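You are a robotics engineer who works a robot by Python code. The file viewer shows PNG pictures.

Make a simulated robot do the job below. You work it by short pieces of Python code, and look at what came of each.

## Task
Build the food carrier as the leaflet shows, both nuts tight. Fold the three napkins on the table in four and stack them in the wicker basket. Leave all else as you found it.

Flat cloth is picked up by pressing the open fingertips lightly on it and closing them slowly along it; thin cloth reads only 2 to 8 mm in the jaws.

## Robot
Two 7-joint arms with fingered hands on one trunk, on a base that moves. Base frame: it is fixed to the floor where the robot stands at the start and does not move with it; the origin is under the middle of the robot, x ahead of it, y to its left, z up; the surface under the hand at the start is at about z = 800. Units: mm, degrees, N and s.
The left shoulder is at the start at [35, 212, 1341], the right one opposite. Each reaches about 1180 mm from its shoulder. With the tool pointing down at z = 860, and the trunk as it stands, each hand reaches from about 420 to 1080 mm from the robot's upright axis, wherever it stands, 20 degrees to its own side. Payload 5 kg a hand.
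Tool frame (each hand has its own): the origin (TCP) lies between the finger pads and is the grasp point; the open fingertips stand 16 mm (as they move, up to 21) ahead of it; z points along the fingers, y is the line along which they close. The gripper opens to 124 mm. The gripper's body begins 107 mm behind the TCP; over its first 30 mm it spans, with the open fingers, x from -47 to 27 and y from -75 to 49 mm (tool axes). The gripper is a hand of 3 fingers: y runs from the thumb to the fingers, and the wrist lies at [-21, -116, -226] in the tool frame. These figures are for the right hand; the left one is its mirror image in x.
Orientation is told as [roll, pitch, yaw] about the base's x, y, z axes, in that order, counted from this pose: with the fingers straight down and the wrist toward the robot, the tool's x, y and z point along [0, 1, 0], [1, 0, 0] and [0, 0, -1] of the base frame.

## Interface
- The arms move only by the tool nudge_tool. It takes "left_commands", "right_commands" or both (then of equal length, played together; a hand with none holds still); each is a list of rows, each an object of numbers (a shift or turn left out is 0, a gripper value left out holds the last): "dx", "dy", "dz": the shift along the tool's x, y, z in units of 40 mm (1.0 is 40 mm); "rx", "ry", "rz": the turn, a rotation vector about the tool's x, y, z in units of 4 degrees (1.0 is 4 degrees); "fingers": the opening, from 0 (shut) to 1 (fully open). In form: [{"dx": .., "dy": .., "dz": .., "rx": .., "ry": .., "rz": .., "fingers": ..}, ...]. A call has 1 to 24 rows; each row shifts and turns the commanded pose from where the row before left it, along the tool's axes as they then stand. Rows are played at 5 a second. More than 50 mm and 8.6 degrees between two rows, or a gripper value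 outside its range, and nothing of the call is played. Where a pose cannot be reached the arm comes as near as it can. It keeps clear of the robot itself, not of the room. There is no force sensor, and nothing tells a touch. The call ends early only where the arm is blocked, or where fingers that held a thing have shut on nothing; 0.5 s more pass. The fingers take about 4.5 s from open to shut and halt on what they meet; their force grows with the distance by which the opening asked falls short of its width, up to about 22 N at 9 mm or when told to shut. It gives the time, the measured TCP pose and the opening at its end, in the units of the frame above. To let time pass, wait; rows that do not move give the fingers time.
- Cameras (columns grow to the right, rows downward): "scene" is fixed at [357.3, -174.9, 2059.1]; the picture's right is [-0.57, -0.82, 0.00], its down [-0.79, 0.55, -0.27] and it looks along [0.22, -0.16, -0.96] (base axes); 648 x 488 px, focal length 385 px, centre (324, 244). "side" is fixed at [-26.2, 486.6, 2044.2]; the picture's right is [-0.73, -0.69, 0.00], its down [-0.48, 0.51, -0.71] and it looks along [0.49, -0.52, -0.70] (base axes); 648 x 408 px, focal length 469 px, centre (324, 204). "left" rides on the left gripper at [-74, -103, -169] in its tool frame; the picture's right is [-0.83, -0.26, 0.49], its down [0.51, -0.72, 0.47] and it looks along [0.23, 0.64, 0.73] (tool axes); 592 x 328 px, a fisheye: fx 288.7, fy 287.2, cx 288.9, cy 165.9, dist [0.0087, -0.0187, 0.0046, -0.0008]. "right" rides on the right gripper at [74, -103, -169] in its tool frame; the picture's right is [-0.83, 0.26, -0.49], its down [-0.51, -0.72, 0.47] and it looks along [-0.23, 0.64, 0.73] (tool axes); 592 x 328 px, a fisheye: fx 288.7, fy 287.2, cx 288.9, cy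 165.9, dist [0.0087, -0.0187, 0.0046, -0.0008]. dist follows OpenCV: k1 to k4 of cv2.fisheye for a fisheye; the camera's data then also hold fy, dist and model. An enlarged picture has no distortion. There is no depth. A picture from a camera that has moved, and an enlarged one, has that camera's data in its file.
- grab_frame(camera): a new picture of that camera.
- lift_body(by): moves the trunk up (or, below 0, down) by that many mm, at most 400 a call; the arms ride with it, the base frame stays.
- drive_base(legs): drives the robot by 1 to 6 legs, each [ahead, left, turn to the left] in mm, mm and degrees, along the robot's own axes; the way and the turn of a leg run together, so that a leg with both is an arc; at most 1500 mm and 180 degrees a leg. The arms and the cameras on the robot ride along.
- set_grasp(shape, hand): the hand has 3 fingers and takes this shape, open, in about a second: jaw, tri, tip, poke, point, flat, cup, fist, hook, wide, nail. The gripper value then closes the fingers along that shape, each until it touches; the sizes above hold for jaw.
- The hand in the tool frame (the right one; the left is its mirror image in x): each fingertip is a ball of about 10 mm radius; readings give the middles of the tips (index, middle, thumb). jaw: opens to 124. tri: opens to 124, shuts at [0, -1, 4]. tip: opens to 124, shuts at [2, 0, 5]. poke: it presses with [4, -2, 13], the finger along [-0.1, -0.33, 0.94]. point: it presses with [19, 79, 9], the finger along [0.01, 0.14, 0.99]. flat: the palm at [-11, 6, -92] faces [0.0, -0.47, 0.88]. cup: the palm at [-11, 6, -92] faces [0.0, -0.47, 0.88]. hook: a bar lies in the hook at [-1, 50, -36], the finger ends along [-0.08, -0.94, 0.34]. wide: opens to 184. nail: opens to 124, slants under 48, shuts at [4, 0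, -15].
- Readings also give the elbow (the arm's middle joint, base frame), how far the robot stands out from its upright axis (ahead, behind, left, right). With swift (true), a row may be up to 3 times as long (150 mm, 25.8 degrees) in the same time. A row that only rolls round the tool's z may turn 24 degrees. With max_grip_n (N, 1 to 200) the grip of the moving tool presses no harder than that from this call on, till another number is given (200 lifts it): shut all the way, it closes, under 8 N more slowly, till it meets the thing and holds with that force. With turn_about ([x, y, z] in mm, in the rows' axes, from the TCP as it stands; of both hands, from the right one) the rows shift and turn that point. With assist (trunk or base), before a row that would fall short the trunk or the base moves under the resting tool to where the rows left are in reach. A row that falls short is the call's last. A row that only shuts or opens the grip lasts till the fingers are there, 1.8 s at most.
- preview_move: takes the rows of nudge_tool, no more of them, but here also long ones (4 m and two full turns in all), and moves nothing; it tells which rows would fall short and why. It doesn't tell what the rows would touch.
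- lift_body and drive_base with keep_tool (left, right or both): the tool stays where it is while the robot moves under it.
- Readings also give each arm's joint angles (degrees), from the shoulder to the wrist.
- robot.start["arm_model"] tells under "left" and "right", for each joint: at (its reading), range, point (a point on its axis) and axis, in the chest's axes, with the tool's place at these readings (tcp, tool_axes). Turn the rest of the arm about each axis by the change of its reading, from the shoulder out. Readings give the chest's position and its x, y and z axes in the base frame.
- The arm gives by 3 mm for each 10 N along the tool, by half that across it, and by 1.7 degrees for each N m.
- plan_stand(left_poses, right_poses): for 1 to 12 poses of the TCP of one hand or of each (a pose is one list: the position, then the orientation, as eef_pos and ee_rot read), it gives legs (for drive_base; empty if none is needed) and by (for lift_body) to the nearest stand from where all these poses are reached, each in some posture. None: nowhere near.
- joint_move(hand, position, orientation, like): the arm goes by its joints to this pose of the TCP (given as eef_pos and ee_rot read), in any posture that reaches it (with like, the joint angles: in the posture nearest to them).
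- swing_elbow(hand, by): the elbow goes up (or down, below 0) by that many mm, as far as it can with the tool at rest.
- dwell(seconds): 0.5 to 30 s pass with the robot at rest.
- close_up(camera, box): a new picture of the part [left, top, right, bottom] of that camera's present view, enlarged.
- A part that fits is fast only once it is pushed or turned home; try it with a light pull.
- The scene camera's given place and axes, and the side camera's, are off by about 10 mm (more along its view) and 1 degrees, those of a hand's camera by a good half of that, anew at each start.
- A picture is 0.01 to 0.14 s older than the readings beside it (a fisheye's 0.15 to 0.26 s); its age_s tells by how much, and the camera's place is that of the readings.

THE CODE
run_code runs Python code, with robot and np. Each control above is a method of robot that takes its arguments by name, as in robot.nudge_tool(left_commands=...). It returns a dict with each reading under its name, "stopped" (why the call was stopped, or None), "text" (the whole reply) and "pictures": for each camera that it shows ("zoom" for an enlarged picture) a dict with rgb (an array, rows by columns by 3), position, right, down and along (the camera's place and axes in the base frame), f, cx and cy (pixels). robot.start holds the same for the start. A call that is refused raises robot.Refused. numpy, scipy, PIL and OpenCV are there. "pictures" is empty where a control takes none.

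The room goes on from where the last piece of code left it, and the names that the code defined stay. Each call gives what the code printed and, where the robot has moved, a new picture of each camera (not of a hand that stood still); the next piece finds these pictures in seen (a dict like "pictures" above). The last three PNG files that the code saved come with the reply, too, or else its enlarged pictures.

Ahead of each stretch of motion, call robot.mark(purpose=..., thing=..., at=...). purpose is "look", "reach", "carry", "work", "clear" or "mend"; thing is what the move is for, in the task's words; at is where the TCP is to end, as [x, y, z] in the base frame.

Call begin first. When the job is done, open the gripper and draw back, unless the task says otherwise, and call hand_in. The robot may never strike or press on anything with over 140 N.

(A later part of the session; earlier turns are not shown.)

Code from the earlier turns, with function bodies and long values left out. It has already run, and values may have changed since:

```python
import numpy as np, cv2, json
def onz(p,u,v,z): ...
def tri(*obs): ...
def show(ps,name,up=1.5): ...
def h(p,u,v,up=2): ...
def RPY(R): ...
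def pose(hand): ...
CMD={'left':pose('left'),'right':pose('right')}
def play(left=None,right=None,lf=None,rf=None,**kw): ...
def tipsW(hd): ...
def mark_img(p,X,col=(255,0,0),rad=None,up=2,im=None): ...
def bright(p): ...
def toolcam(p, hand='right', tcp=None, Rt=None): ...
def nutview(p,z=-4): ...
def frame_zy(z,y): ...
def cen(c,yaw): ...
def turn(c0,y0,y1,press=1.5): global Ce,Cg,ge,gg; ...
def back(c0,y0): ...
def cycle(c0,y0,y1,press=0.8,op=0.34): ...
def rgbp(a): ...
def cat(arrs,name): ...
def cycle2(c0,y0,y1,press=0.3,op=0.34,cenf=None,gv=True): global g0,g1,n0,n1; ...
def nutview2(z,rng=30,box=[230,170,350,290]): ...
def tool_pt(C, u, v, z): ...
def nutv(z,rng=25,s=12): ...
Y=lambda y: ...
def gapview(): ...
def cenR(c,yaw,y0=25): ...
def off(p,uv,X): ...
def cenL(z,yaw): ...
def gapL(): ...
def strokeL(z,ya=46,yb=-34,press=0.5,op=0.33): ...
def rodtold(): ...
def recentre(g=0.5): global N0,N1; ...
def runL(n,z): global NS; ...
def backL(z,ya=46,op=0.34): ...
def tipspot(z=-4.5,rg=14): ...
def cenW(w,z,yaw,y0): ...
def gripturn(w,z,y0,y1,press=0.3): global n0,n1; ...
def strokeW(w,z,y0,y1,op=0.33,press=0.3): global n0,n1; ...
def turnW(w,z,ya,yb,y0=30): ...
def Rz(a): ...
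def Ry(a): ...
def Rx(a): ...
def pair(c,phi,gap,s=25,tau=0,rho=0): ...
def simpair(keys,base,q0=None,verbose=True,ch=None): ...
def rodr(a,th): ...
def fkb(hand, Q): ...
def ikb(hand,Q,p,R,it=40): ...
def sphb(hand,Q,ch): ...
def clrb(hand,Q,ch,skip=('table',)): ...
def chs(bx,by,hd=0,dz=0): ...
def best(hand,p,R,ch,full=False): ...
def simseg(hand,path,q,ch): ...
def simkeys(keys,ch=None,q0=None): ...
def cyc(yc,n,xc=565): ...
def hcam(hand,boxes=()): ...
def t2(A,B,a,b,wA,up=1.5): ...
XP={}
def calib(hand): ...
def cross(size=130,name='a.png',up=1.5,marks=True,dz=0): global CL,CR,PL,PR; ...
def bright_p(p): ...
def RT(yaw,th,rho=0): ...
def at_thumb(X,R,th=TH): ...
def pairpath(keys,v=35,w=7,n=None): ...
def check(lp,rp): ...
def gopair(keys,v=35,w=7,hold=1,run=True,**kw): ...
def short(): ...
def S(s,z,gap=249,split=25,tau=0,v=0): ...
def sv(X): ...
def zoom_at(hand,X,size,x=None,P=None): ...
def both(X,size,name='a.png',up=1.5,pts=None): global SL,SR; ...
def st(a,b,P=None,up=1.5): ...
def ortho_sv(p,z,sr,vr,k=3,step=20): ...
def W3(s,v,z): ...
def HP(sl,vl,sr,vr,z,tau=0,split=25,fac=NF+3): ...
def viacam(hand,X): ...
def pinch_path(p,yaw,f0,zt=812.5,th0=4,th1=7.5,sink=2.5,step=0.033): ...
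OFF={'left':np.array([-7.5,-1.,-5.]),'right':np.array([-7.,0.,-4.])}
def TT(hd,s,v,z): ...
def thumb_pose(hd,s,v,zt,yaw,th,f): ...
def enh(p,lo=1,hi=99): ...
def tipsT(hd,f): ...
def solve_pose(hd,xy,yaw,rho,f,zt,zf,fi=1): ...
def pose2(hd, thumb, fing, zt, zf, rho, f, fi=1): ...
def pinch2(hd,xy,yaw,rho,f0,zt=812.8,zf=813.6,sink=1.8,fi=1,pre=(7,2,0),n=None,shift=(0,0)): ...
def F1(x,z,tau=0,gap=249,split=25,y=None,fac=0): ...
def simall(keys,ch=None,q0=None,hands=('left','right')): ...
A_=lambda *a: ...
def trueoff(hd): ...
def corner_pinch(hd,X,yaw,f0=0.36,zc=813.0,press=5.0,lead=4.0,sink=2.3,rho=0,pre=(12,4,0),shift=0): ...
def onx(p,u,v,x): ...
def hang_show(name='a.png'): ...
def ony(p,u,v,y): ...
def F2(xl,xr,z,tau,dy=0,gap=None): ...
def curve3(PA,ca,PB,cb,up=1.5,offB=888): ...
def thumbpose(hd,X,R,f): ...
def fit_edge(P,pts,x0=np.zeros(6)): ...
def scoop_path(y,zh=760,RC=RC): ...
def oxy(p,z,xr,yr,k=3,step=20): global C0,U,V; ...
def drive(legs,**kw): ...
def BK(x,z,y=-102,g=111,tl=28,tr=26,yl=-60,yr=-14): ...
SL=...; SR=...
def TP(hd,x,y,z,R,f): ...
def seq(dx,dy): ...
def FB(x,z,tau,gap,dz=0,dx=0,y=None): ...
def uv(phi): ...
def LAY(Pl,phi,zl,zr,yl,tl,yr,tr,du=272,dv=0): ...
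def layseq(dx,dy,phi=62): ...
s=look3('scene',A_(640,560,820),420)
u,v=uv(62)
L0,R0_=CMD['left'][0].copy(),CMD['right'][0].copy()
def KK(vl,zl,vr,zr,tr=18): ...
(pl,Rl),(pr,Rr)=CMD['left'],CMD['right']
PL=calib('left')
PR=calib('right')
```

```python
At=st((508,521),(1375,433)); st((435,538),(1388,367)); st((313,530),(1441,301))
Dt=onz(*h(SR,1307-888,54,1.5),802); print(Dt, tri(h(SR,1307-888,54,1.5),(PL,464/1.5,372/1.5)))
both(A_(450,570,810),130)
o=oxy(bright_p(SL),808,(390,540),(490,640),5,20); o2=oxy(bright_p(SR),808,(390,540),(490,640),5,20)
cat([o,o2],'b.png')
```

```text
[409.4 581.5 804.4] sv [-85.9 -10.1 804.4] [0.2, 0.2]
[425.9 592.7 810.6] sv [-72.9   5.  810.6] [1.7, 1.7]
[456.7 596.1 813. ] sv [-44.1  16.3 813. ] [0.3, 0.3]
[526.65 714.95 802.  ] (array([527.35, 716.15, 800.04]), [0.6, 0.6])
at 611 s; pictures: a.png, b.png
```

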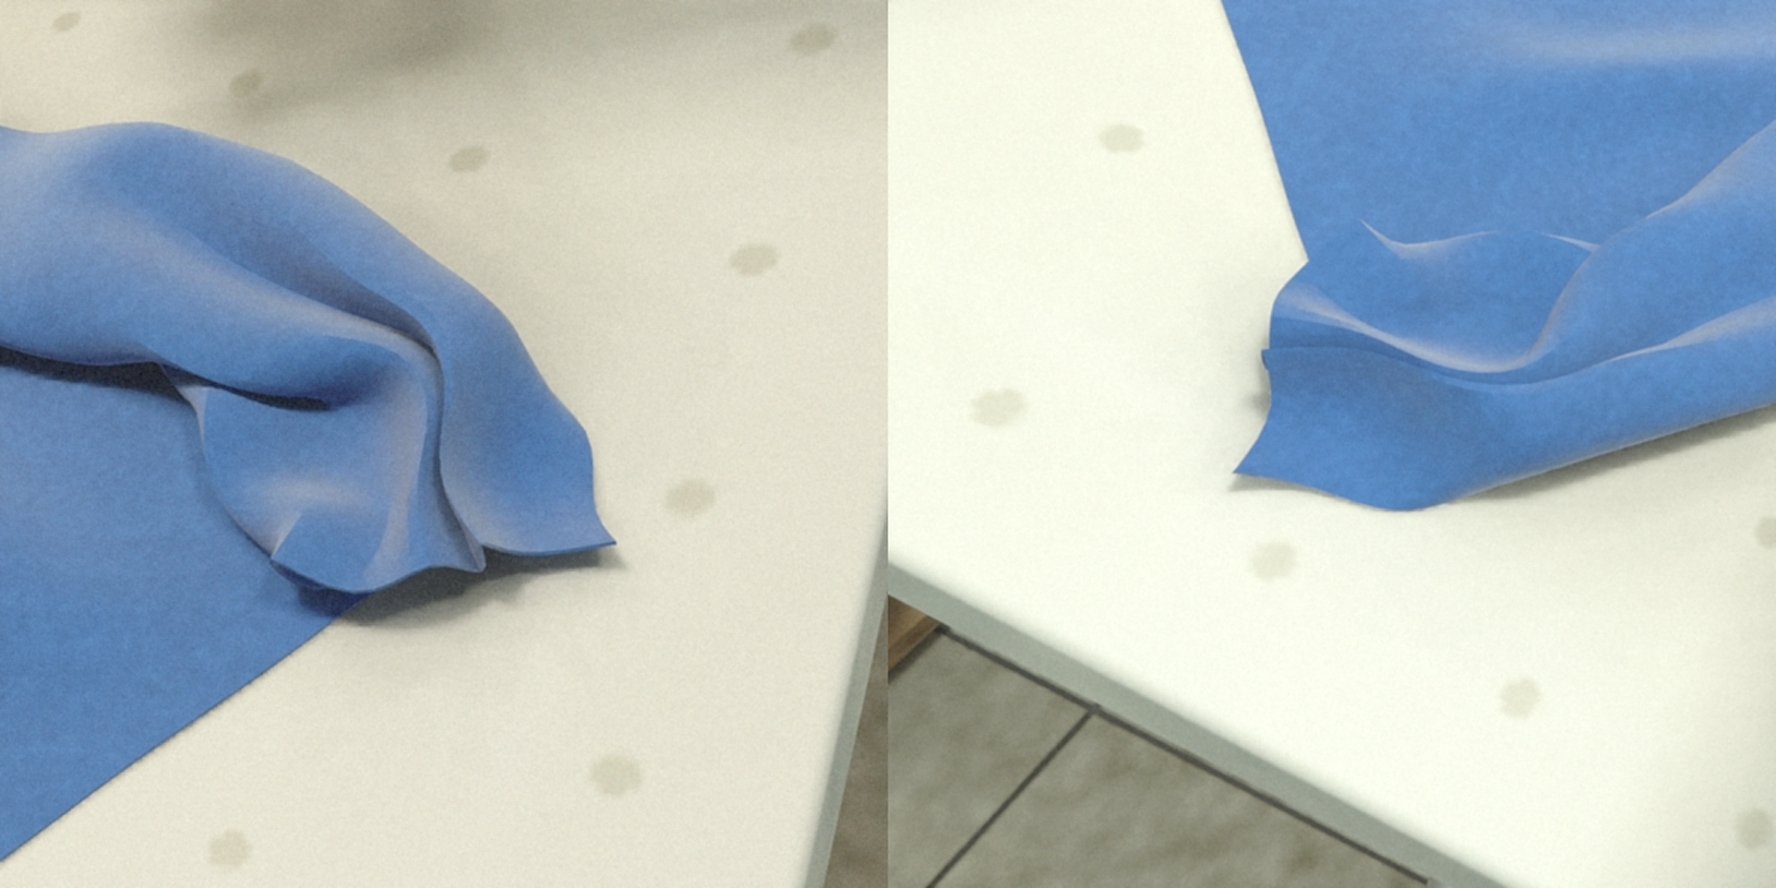

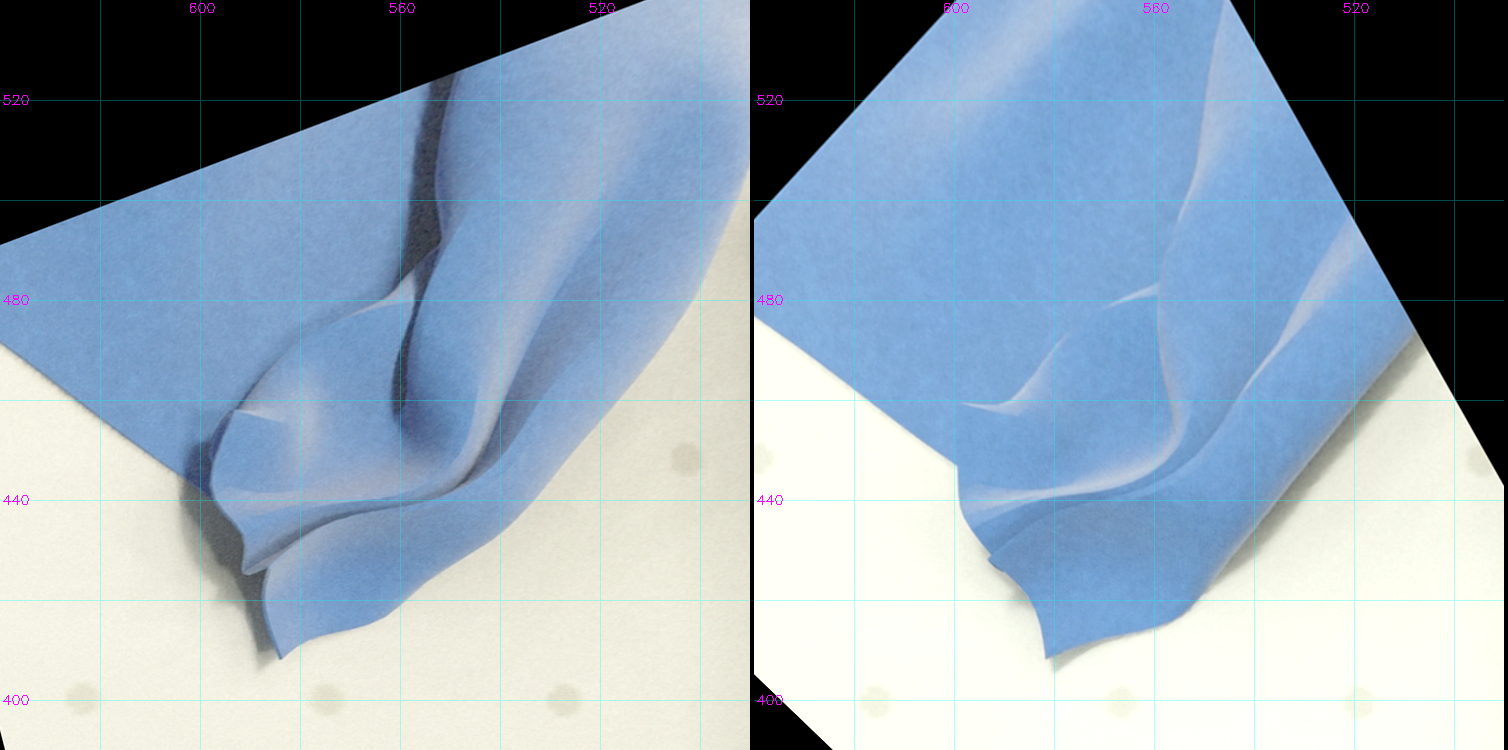

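```python
OFF['left']=trueoff('left'); OFF['right']=trueoff('right'); print(OFF)
LP,LF=corner_pinch('left',(529.4,702.5),-56,f0=0.42,zc=811.7,press=3.9,lead=3,sink=1.6,shift=8,pre=(22,10,4,0))
RP,RF=corner_pinch('right',(419,575),-8,f0=0.42,zc=811.7,press=4.2,lead=24,sink=1.6,shift=8,pre=(22,10,4,0))
print(RPY(RP[0][1]))
robot.mark(purpose="reach",thing="blue napkin, the two corners of its short edge",at=list(map(float,LP[3][0].round())))
gopair([((LP[0][0]+A_(-8,10,22),LP[0][1]),(RP[0][0]+A_(0,-25,25),RP[0][1])),(LP[0],RP[0])],v=30,w=6,hold=1)
calib('left');calib('right'); print(trueoff('left'),trueoff('right'))
a=zoom_at('left',A_(535,690,805),120,XP['left']); b=zoom_at('right',A_(430,575,805),120,XP['right'])
show([mark_img(bright_p(a),np.array([[529.4,702.5,802.]]),up=1.5),mark_img(bright_p(b),np.array([[419,575,802.]]),up=1.5)],'a.png',1)
```

```text
{'left': array([-7.72, -0.85, -5.75]), 'right': array([-5.66, -1.1 , -4.72])}
[ -0.   -19.65  -8.  ]
rows 6
L err   0 clr  175 shelf   @4/6 mg  50 j4 q [84, 53, -92, 77, 113, -37, -50] E [121, 939, 1226]
R err   0 clr  209 carrier @0/6 mg  23 j2 q [93, 1, -117, 92, 22, -88, 120] E [289, 181, 1223]
l [556.7, 675.3, 841.7] [-0.1, -2.8, -55.9] w 49.0 E [ 121.  940. 1227.] tips [[-9.3, 35.3, 4.1], [15.2, 35.3, 5.0], [-0.6, -36.6, 3.6]] | cmd [557.7 672.9 841.6]
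r [457.4, 573.2, 851.4] [-0.1, -19.7, -7.9] w 50.7 E [ 289.  183. 1224.] tips [[9.2, 36.5, 5.7], [-16.0, 36.2, 4.9], [-0.5, -36.7, 1.9]] | cmd [457.7 571.5 850.7]
t 612.6
left pnp [-1.6 -1.7 -4.   0.3  0.3 -0.4] 20 0.57
right pnp [-10.5   0.2   1.1  -0.8   0.9   0.1] 24 0.62
[-8.34 -0.45 -4.22] [-6.77 -0.99 -4.32]
at 613 s; pictures: scene, right, left, side, a.png
```

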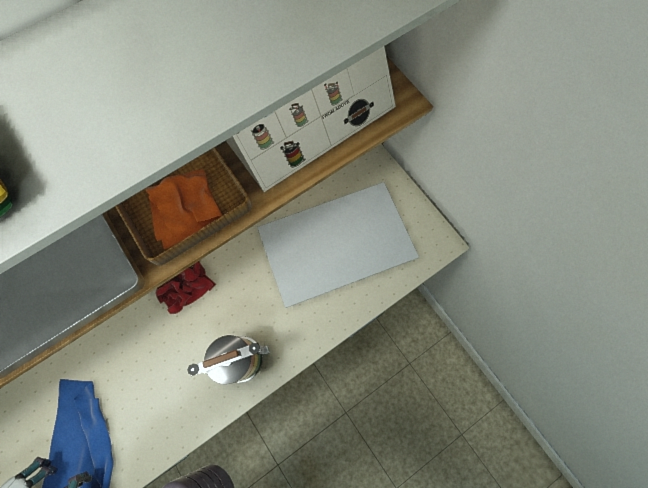

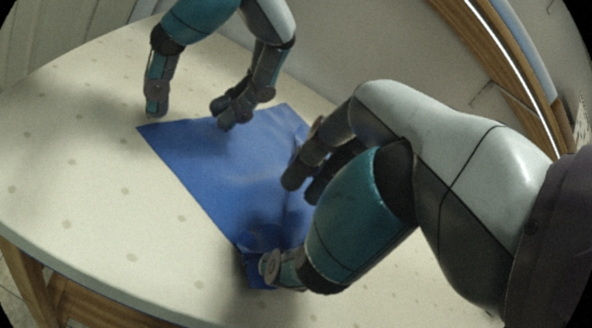

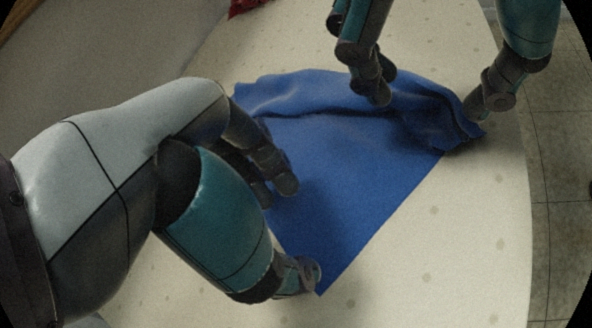

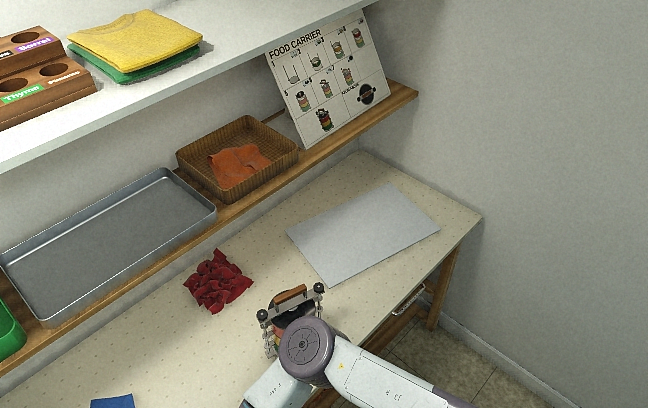

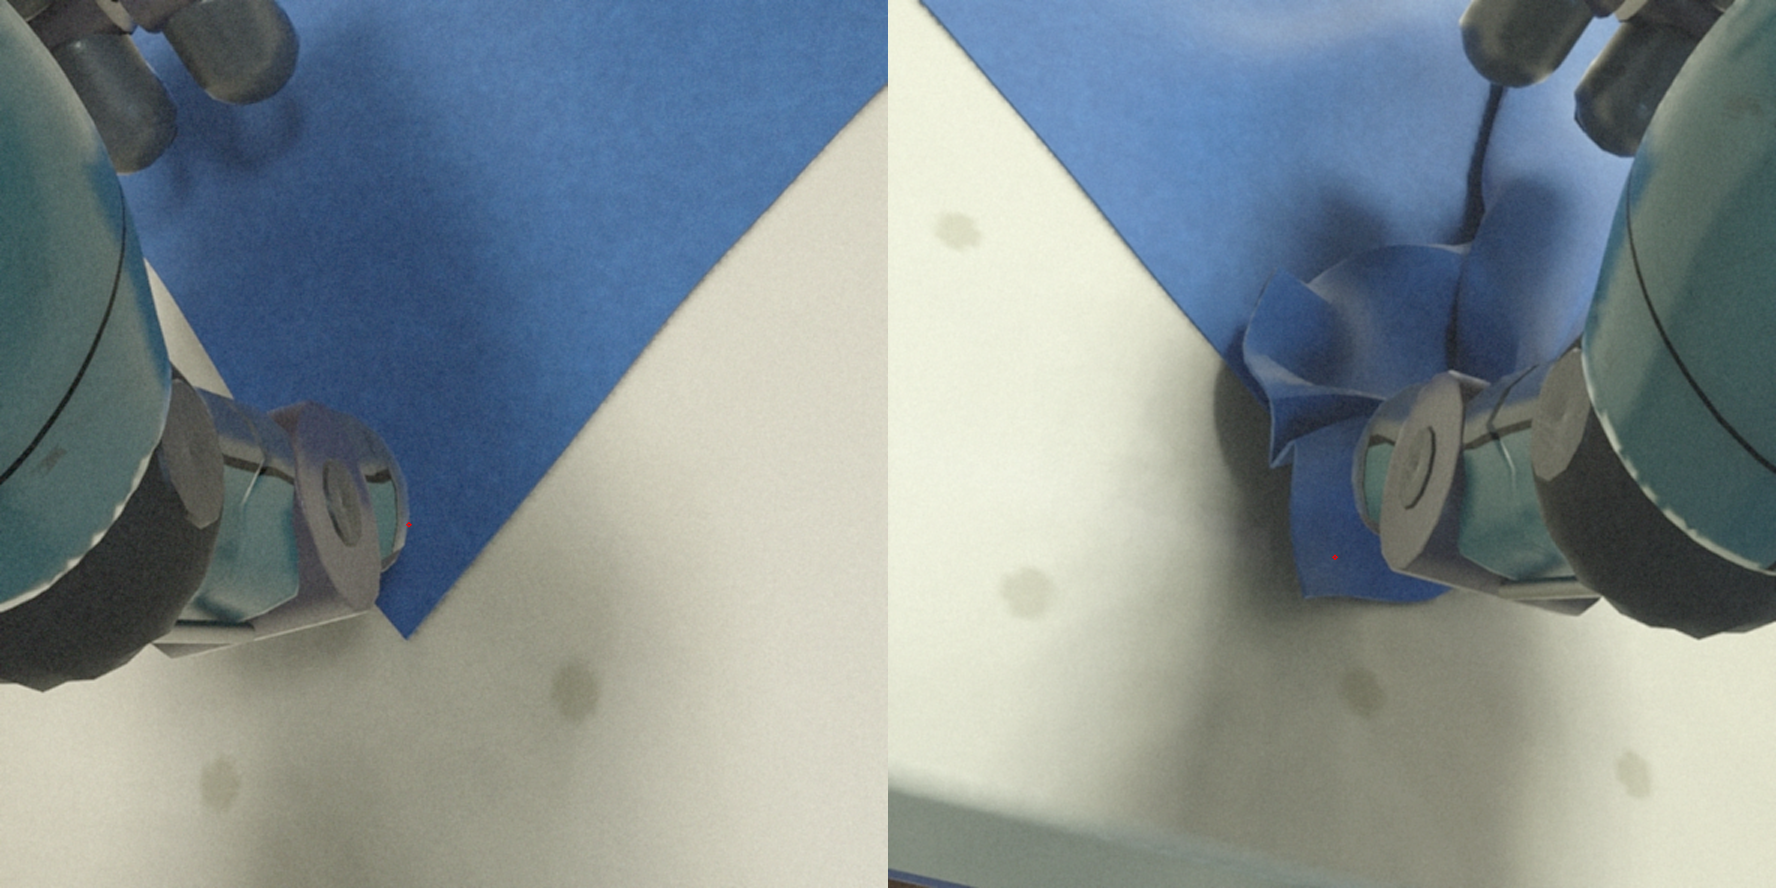

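```python
CMD['left']=(CMD['left'][0]+A_(0,2.5,0),CMD['left'][1]); CMD['right']=(CMD['right'][0]+A_(0,1.8,0),CMD['right'][1])
OFF['left']=trueoff('left')+A_(-1,0,0); OFF['right']=trueoff('right')+A_(-.4,0,0)
LP,LF=corner_pinch('left',(529.2,703),-56,f0=0.42,zc=811.7,press=3.9,lead=3,sink=1.6,shift=8,pre=(15,8,3,0))
RP,RF=corner_pinch('right',(419,575),-8,f0=0.42,zc=811.7,press=4.2,lead=24,sink=1.6,shift=8,pre=(15,8,3,0))
r=play(left=LP[:4]+[LP[3]],right=RP[:4]+[RP[3]]); short(); print(r['stopped'])
for hd in CMD: print('give',hd,pose(hd)[0]-CMD[hd][0])
a=zoom_at('right',A_(545,685,810),130,XP['right']); b=zoom_at('left',A_(440,575,810),130,XP['left'])
show([bright_p(a),bright_p(b)],'a.png',1.5)
```

```text
l [558.2, 672.6, 821.7] [0.0, -2.6, -55.8] w 49.6 E [ 125.  932. 1215.] tips [[-9.3, 35.3, 4.1], [15.2, 35.3, 5.0], [0.2, -37.0, 3.7]] | cmd [559.1 673.  818.1]
r [457.5, 571.0, 831.7] [0.0, -19.6, -8.0] w 50.7 E [ 285.  185. 1213.] tips [[9.2, 36.5, 5.7], [-16.0, 36.2, 4.9], [-0.3, -35.2, 2.4]] | cmd [459.2 571.3 828.3]
t 613.7
None
give left [-0.89 -0.39  3.61]
give right [-1.74 -0.35  3.4 ]
at 614 s; pictures: scene, right, left, side, a.png
```

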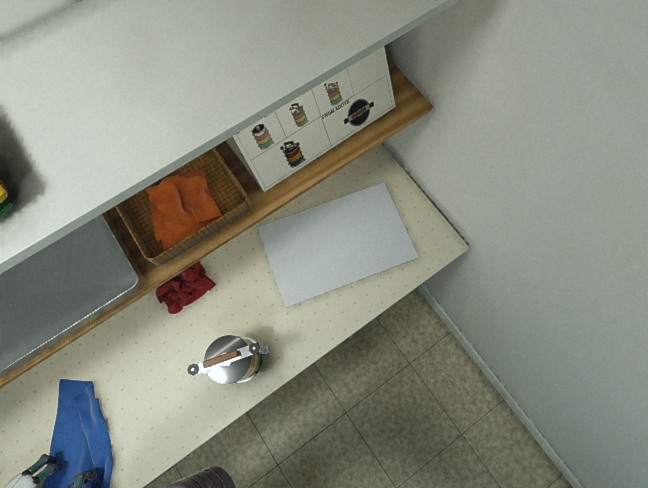

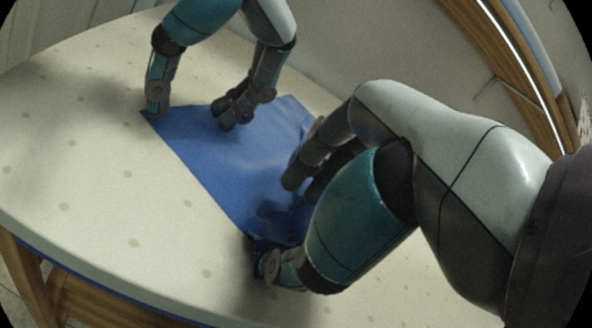

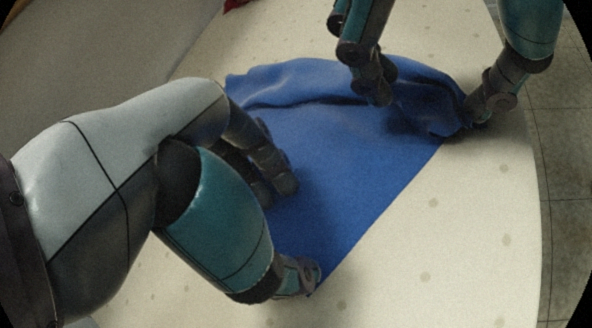

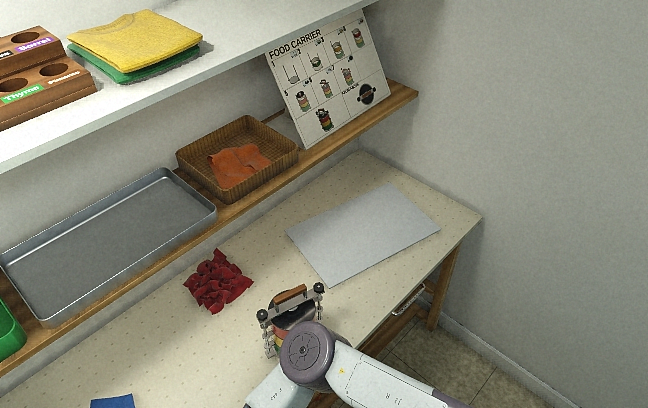

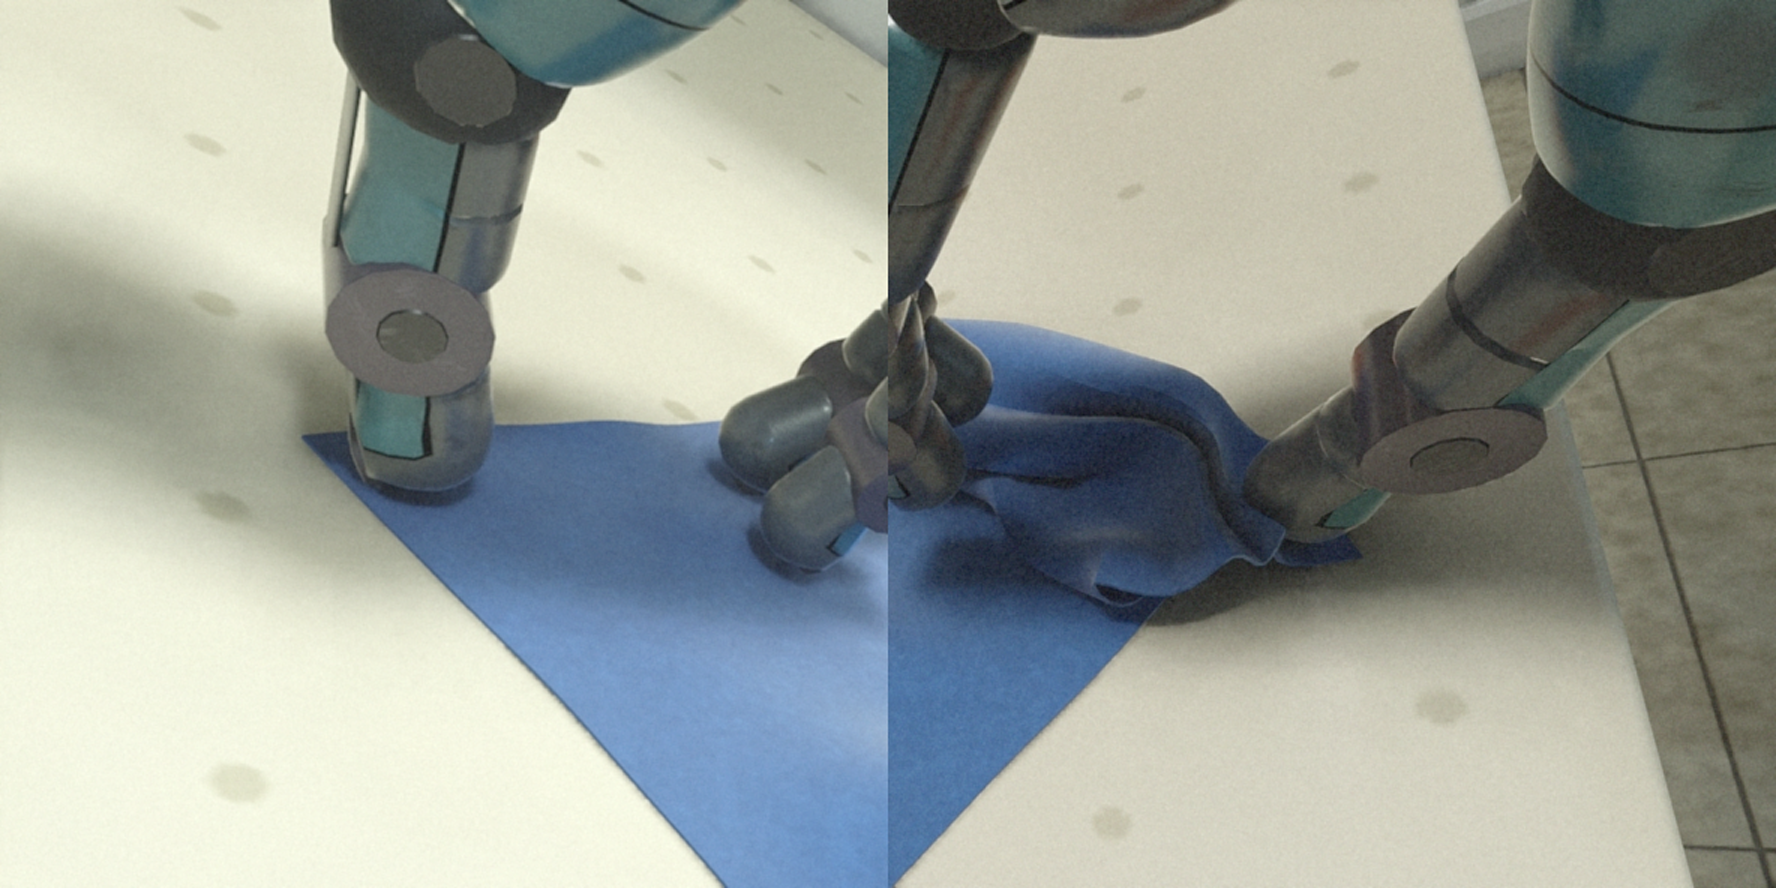

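```python
LP,LF=corner_pinch('left',(529.2,703),-56,f0=0.42,zc=811.7,press=3.1,lead=0.8,sink=1.6,shift=8,pre=(15,8,3,0))
r=play(left=LP[3:10],lf=LF[3:10]); short(); print(r['stopped'])
print('give',pose('left')[0]-CMD['left'][0])
a=zoom_at('right',A_(555,675,810),130,XP['right']); b=zoom_at('left',A_(555,675,810),130,XP['left'])
show([bright_p(a),bright_p(b)],'a.png',1.5)
```

```text
l [561.9, 666.5, 819.3] [0.2, -1.6, -55.8] w 20.7 E [ 131.  927. 1215.] tips [[-7.5, 15.4, 4.3], [15.0, 20.3, 3.7], [-1.4, -13.0, 0.8]] | cmd [562.5 667.9 816.6]
r [458.7, 570.6, 832.3] [0.0, -19.4, -8.0] w 53.0 E [ 286.  184. 1213.] tips [[9.2, 36.5, 5.7], [-16.0, 36.2, 4.9], [0.0, -37.5, 2.7]] | cmd [459.2 571.3 828.3]
t 615.5
None
give [-0.64 -1.38  2.72]
at 616 s; pictures: scene, left, side, a.png
```

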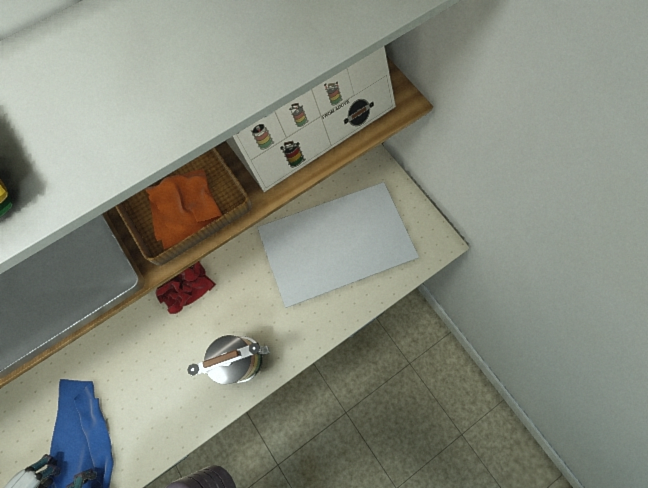

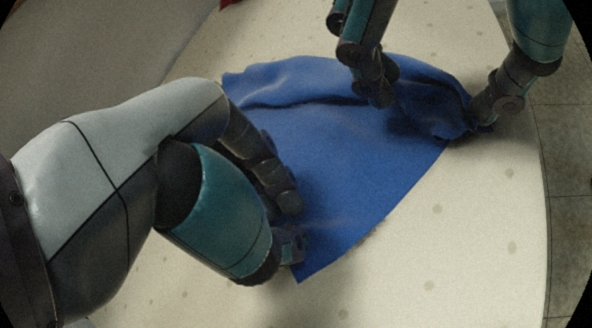

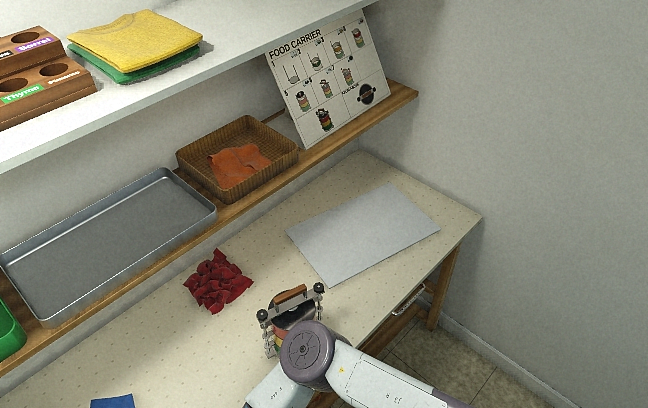

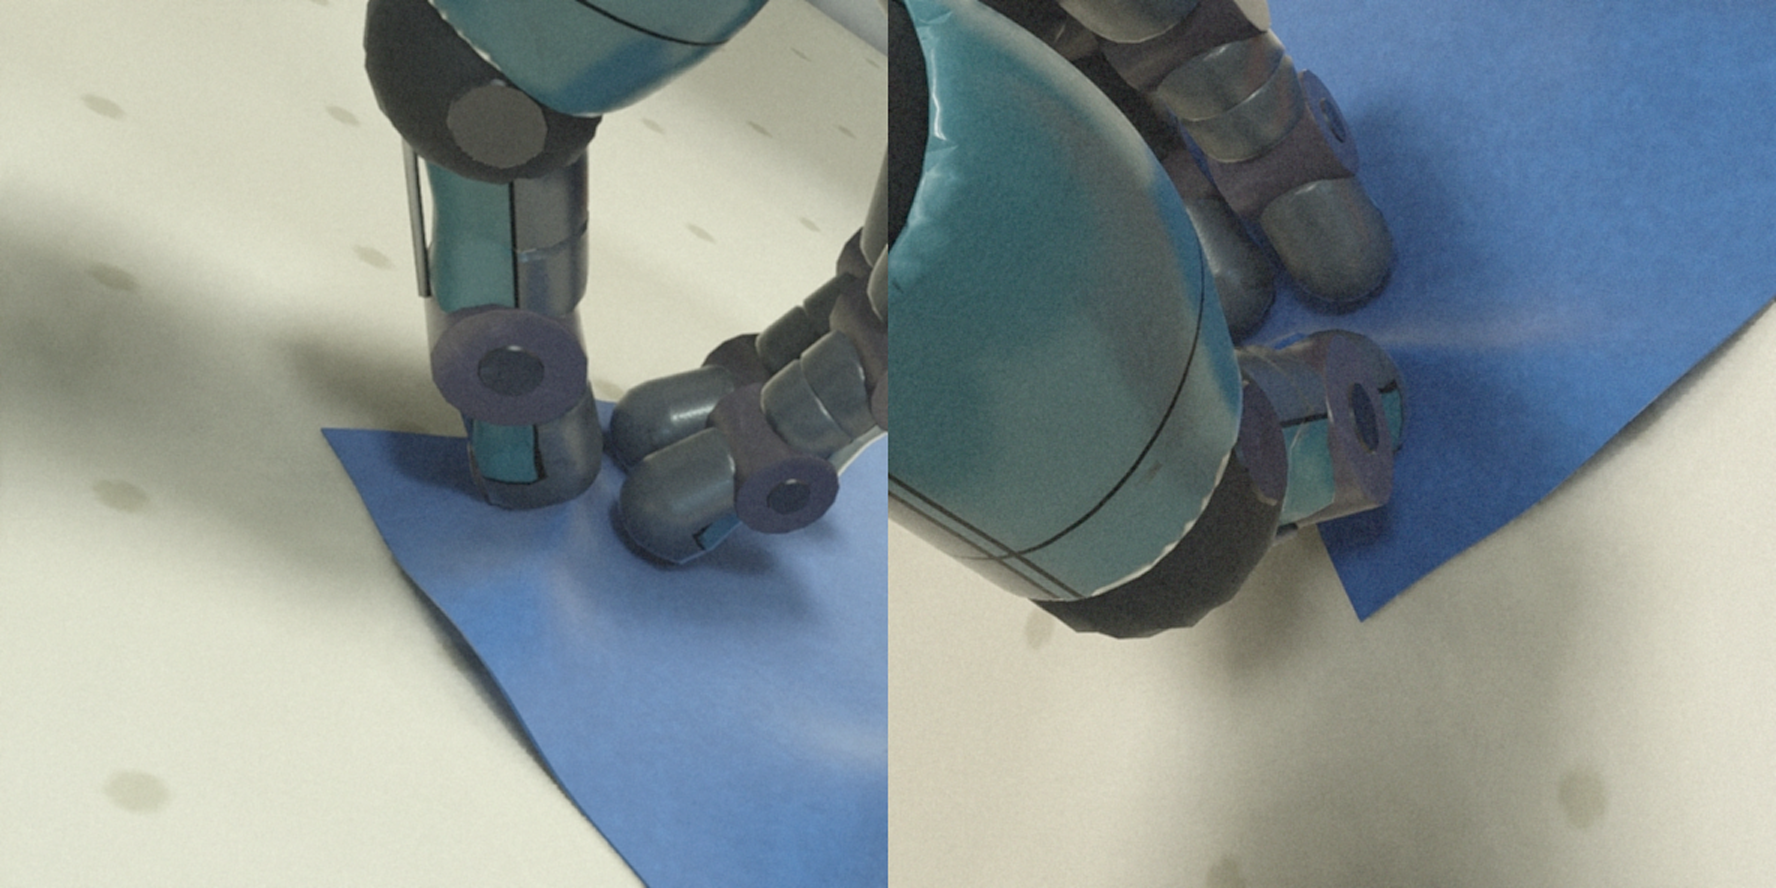

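```python
robot.mark(purpose="mend",thing="blue napkin, left corner: pinch anew",at=[568,660,822])
p,R=CMD['left']
r=play(left=[(p+A_(0,0,10),R),(p+A_(2,-3,20),R),(p+A_(3,-4,22),R)],lf=[None,0.46,None]); short()
both(A_(570,660,805),150)
o=oxy(enh(SL),803,(500,660),(600,740),5,20); o2=oxy(enh(SR),803,(500,660),(600,740),5,20)
cat([o,o2],'b.png'); print((tipsW('left')+OFF['left']).round(1))
```

```text
l [563.3, 663.4, 838.6] [0.0, -1.4, -55.9] w 54.1 E [ 134.  930. 1229.] tips [[-8.5, 37.6, 4.7], [15.5, 38.6, 4.7], [-0.8, -39.4, 3.4]] | cmd [565.5 663.9 838.6]
r [458.6, 571.1, 832.7] [0.0, -19.4, -8.0] w 52.0 E [ 286.  184. 1213.] tips [[9.2, 36.5, 5.7], [-16.0, 36.2, 4.9], [-0.3, -36.4, 3.7]] | cmd [459.2 571.3 828.3]
t 616.7
[[568.1 627.  830.6]
 [588.5 639.6 830.6]
 [531.3 695.  830. ]]
at 617 s; pictures: scene, left, side, a.png, b.png
```

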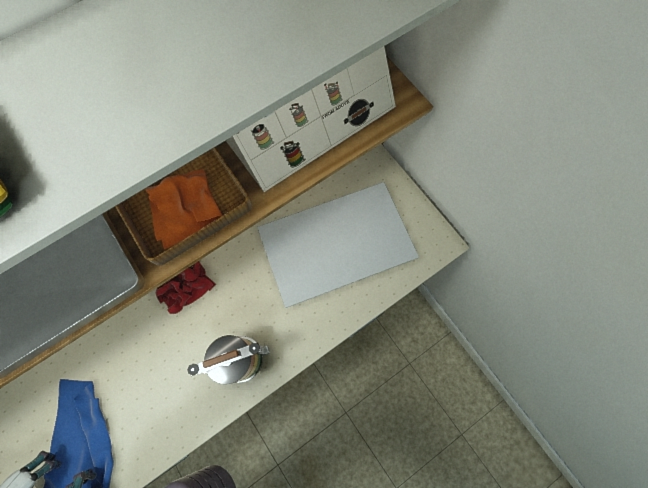

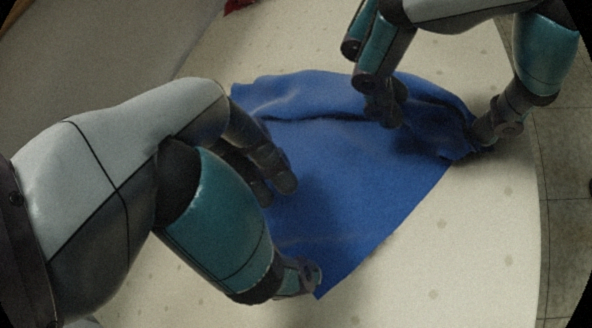

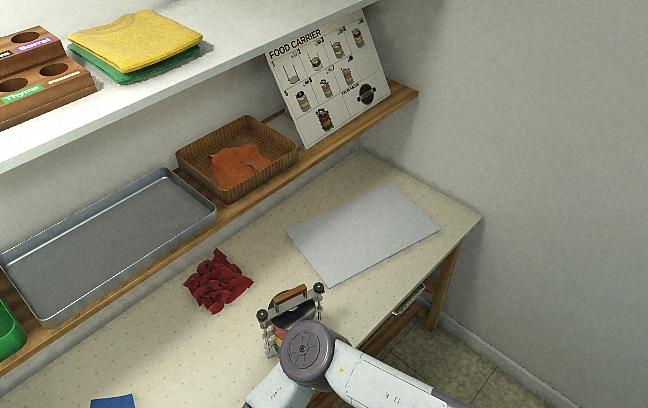

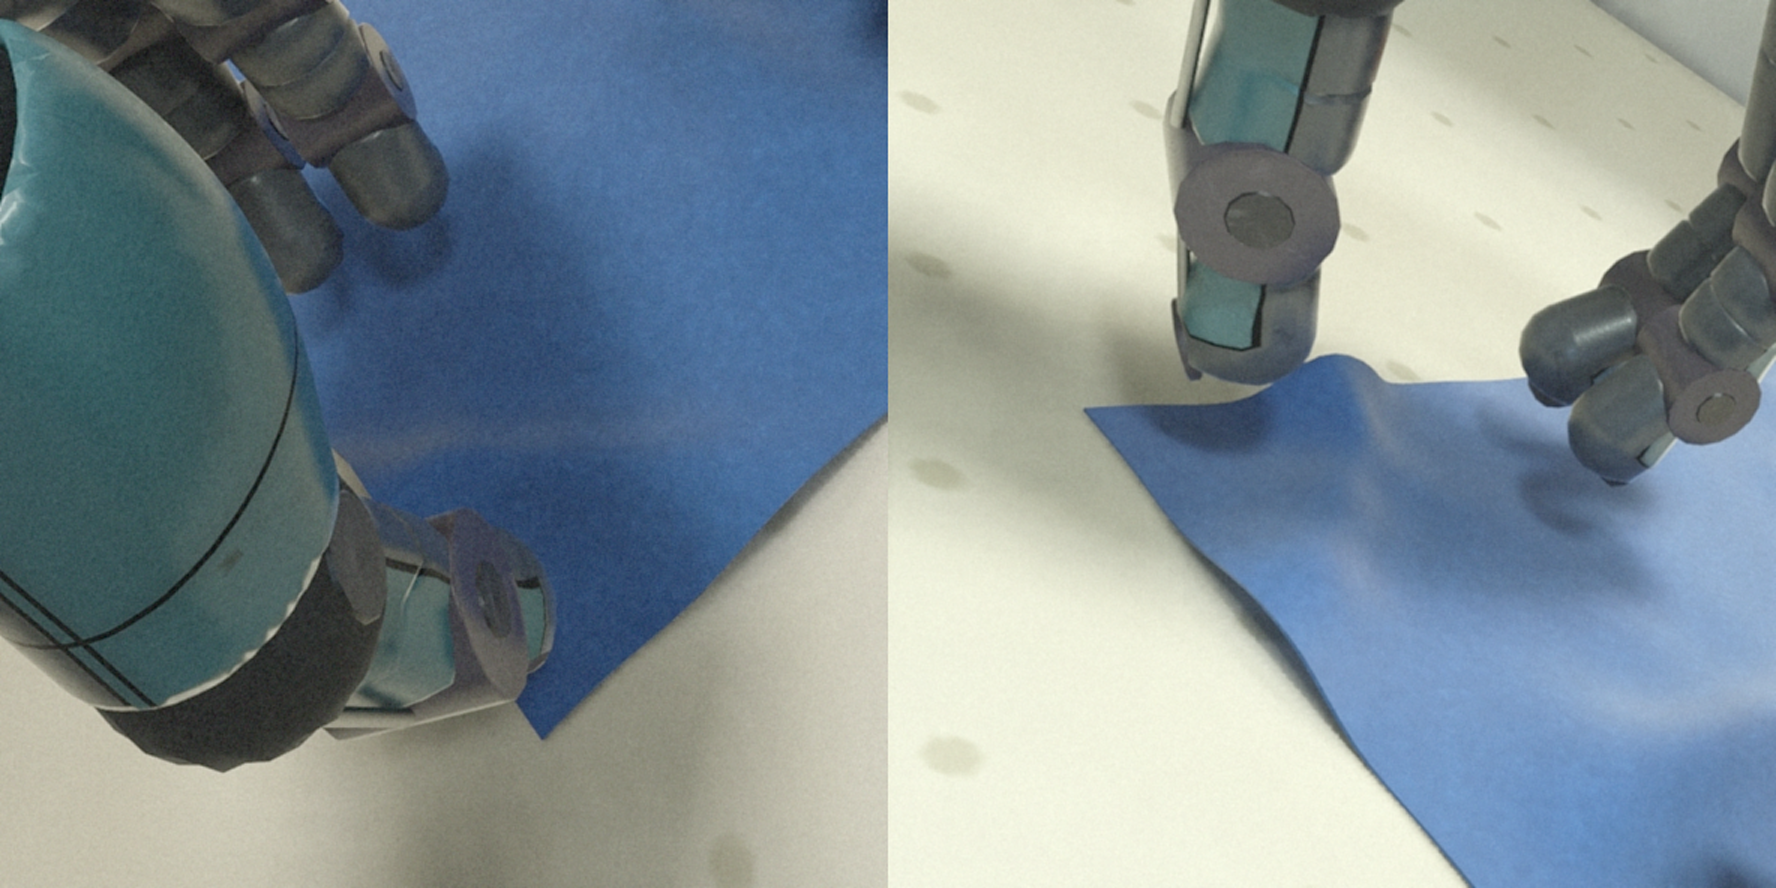

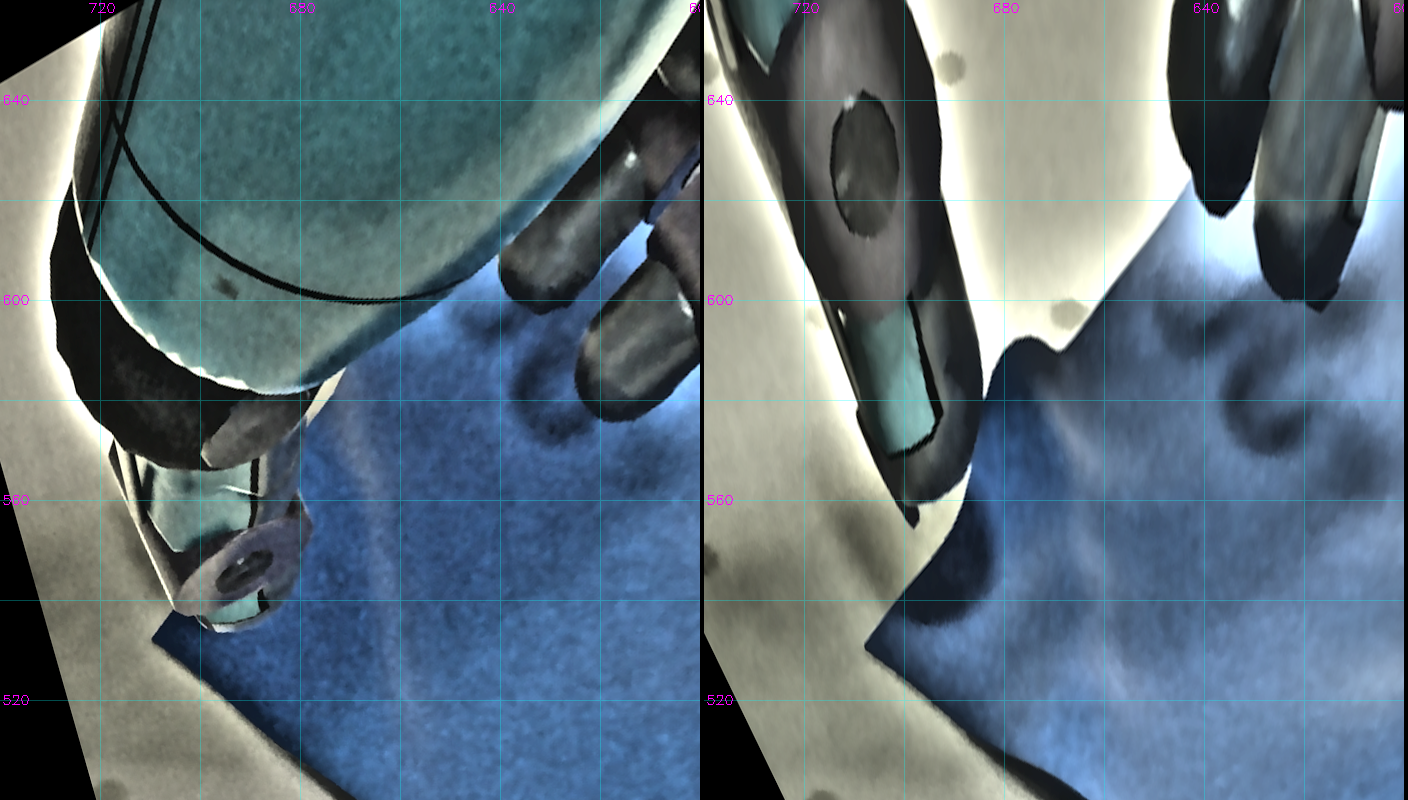

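```python
CMD['left']=(CMD['left'][0]+A_(-1.0,-0.4,0),CMD['left'][1])
LP,LF=corner_pinch('left',(533,695.5),-59,f0=0.42,zc=811.7,press=3.0,lead=-1.0,sink=1.4,shift=4,pre=(12,6,2,0))
LF[0]=0.42
r=play(left=LP[:8],lf=LF[:8]); short(); print(r['stopped'],LF[:8])
print('give',pose('left')[0]-CMD['left'][0])
a=zoom_at('right',A_(555,670,810),130,XP['right']); b=zoom_at('left',A_(555,670,810),130,XP['left'])
show([bright_p(a),bright_p(b)],'a.png',1.5)
```

```text
l [563.3, 660.6, 819.8] [-0.1, -0.2, -59.2] w 30.6 E [ 141.  918. 1215.] tips [[-7.9, 24.3, 3.9], [16.6, 24.3, 4.3], [-0.9, -19.1, 2.1]] | cmd [562.4 662.5 816.3]
r [458.6, 570.7, 832.5] [0.0, -19.5, -8.0] w 53.0 E [ 286.  184. 1213.] tips [[9.2, 36.5, 5.7], [-16.0, 36.2, 4.9], [-0.3, -36.4, 3.7]] | cmd [459.2 571.3 828.3]
t 619.3
None [0.42, None, None, None, 0.38875, 0.3575, 0.32625, 0.295]
give [ 0.86 -1.9   3.54]
at 619 s; pictures: scene, left, side, a.png
```

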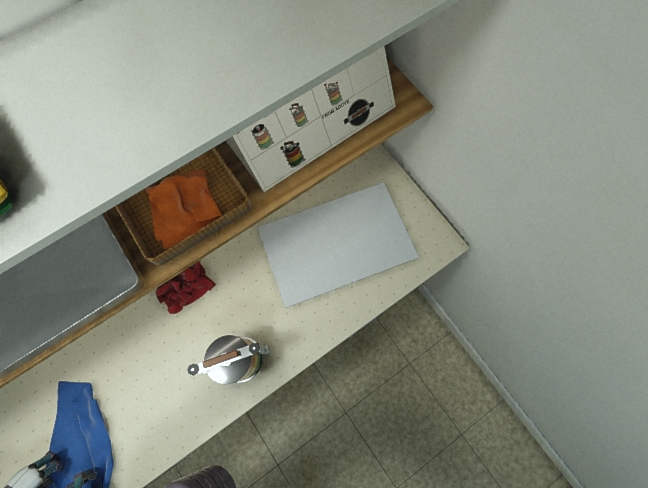

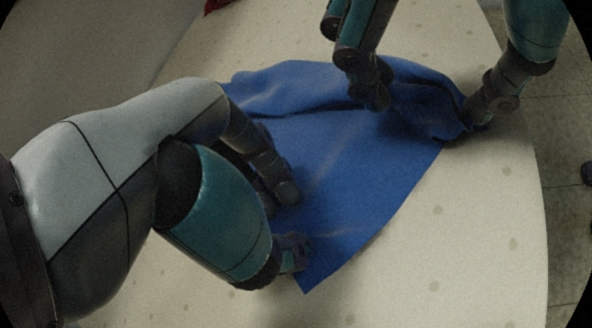

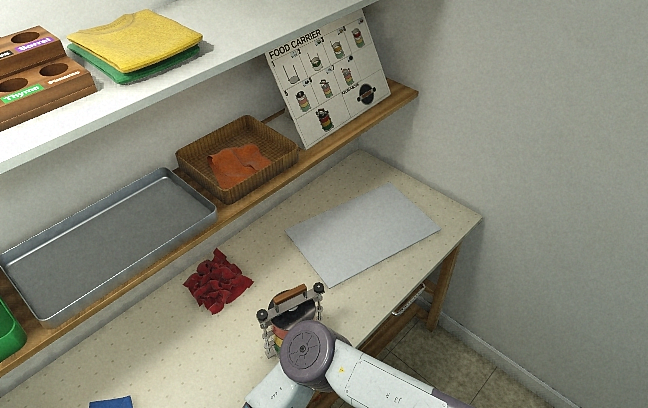

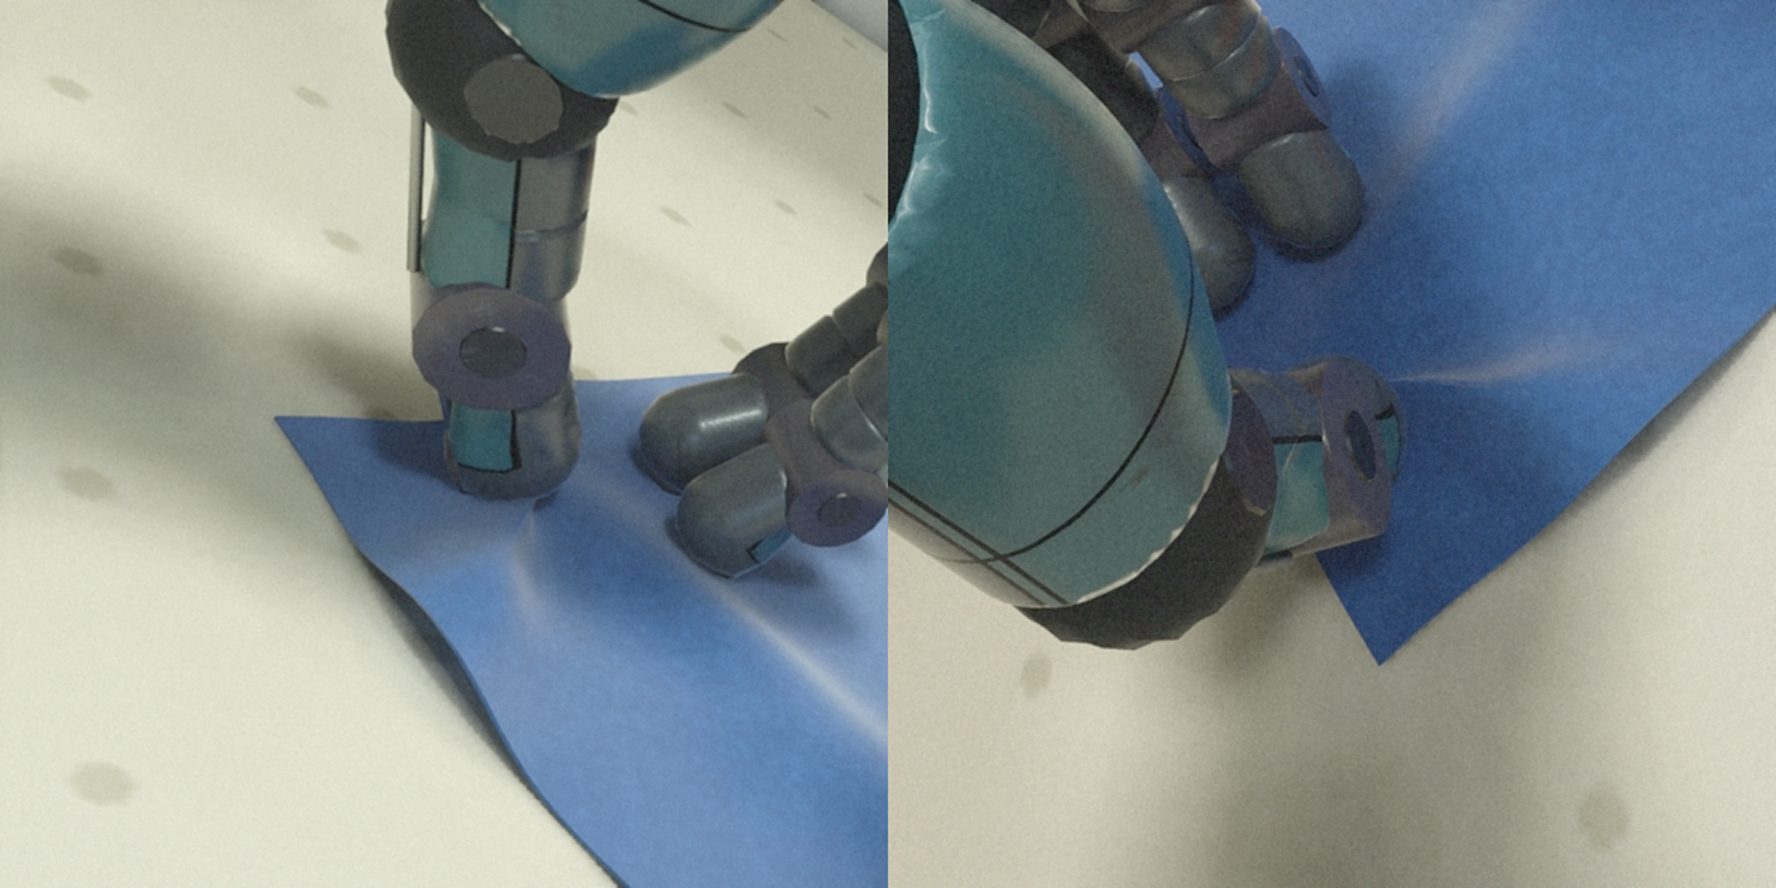

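```python
LP,LF=corner_pinch('left',(533,695.5),-59,f0=0.42,zc=811.7,press=3.2,lead=0.3,sink=1.4,shift=2,pre=(12,6,2,0))
r=play(left=LP[8:10],lf=LF[8:10]); short(); print(r['stopped'],LF[8:10])
print('give',pose('left')[0]-CMD['left'][0])
a=zoom_at('right',A_(555,670,810),110,XP['right']); b=zoom_at('left',A_(555,670,810),110,XP['left'])
show([bright_p(a),bright_p(b)],'a.png',1.5)
```

```text
l [562.7, 661.2, 820.5] [0.2, -0.9, -59.2] w 28.6 E [ 138.  921. 1214.] tips [[-7.9, 23.7, 4.9], [16.0, 23.6, 4.5], [-0.5, -22.7, 3.5]] | cmd [562.1 663.  816.4]
r [458.7, 570.6, 832.5] [0.0, -19.5, -8.0] w 53.0 E [ 286.  184. 1213.] tips [[9.2, 36.5, 5.7], [-16.0, 36.2, 4.9], [-0.3, -36.4, 3.7]] | cmd [459.2 571.3 828.3]
t 620.3
None [0.26375000000000004, 0.2325]
give [ 0.56 -1.8   4.13]
at 620 s; pictures: scene, side, a.png
```

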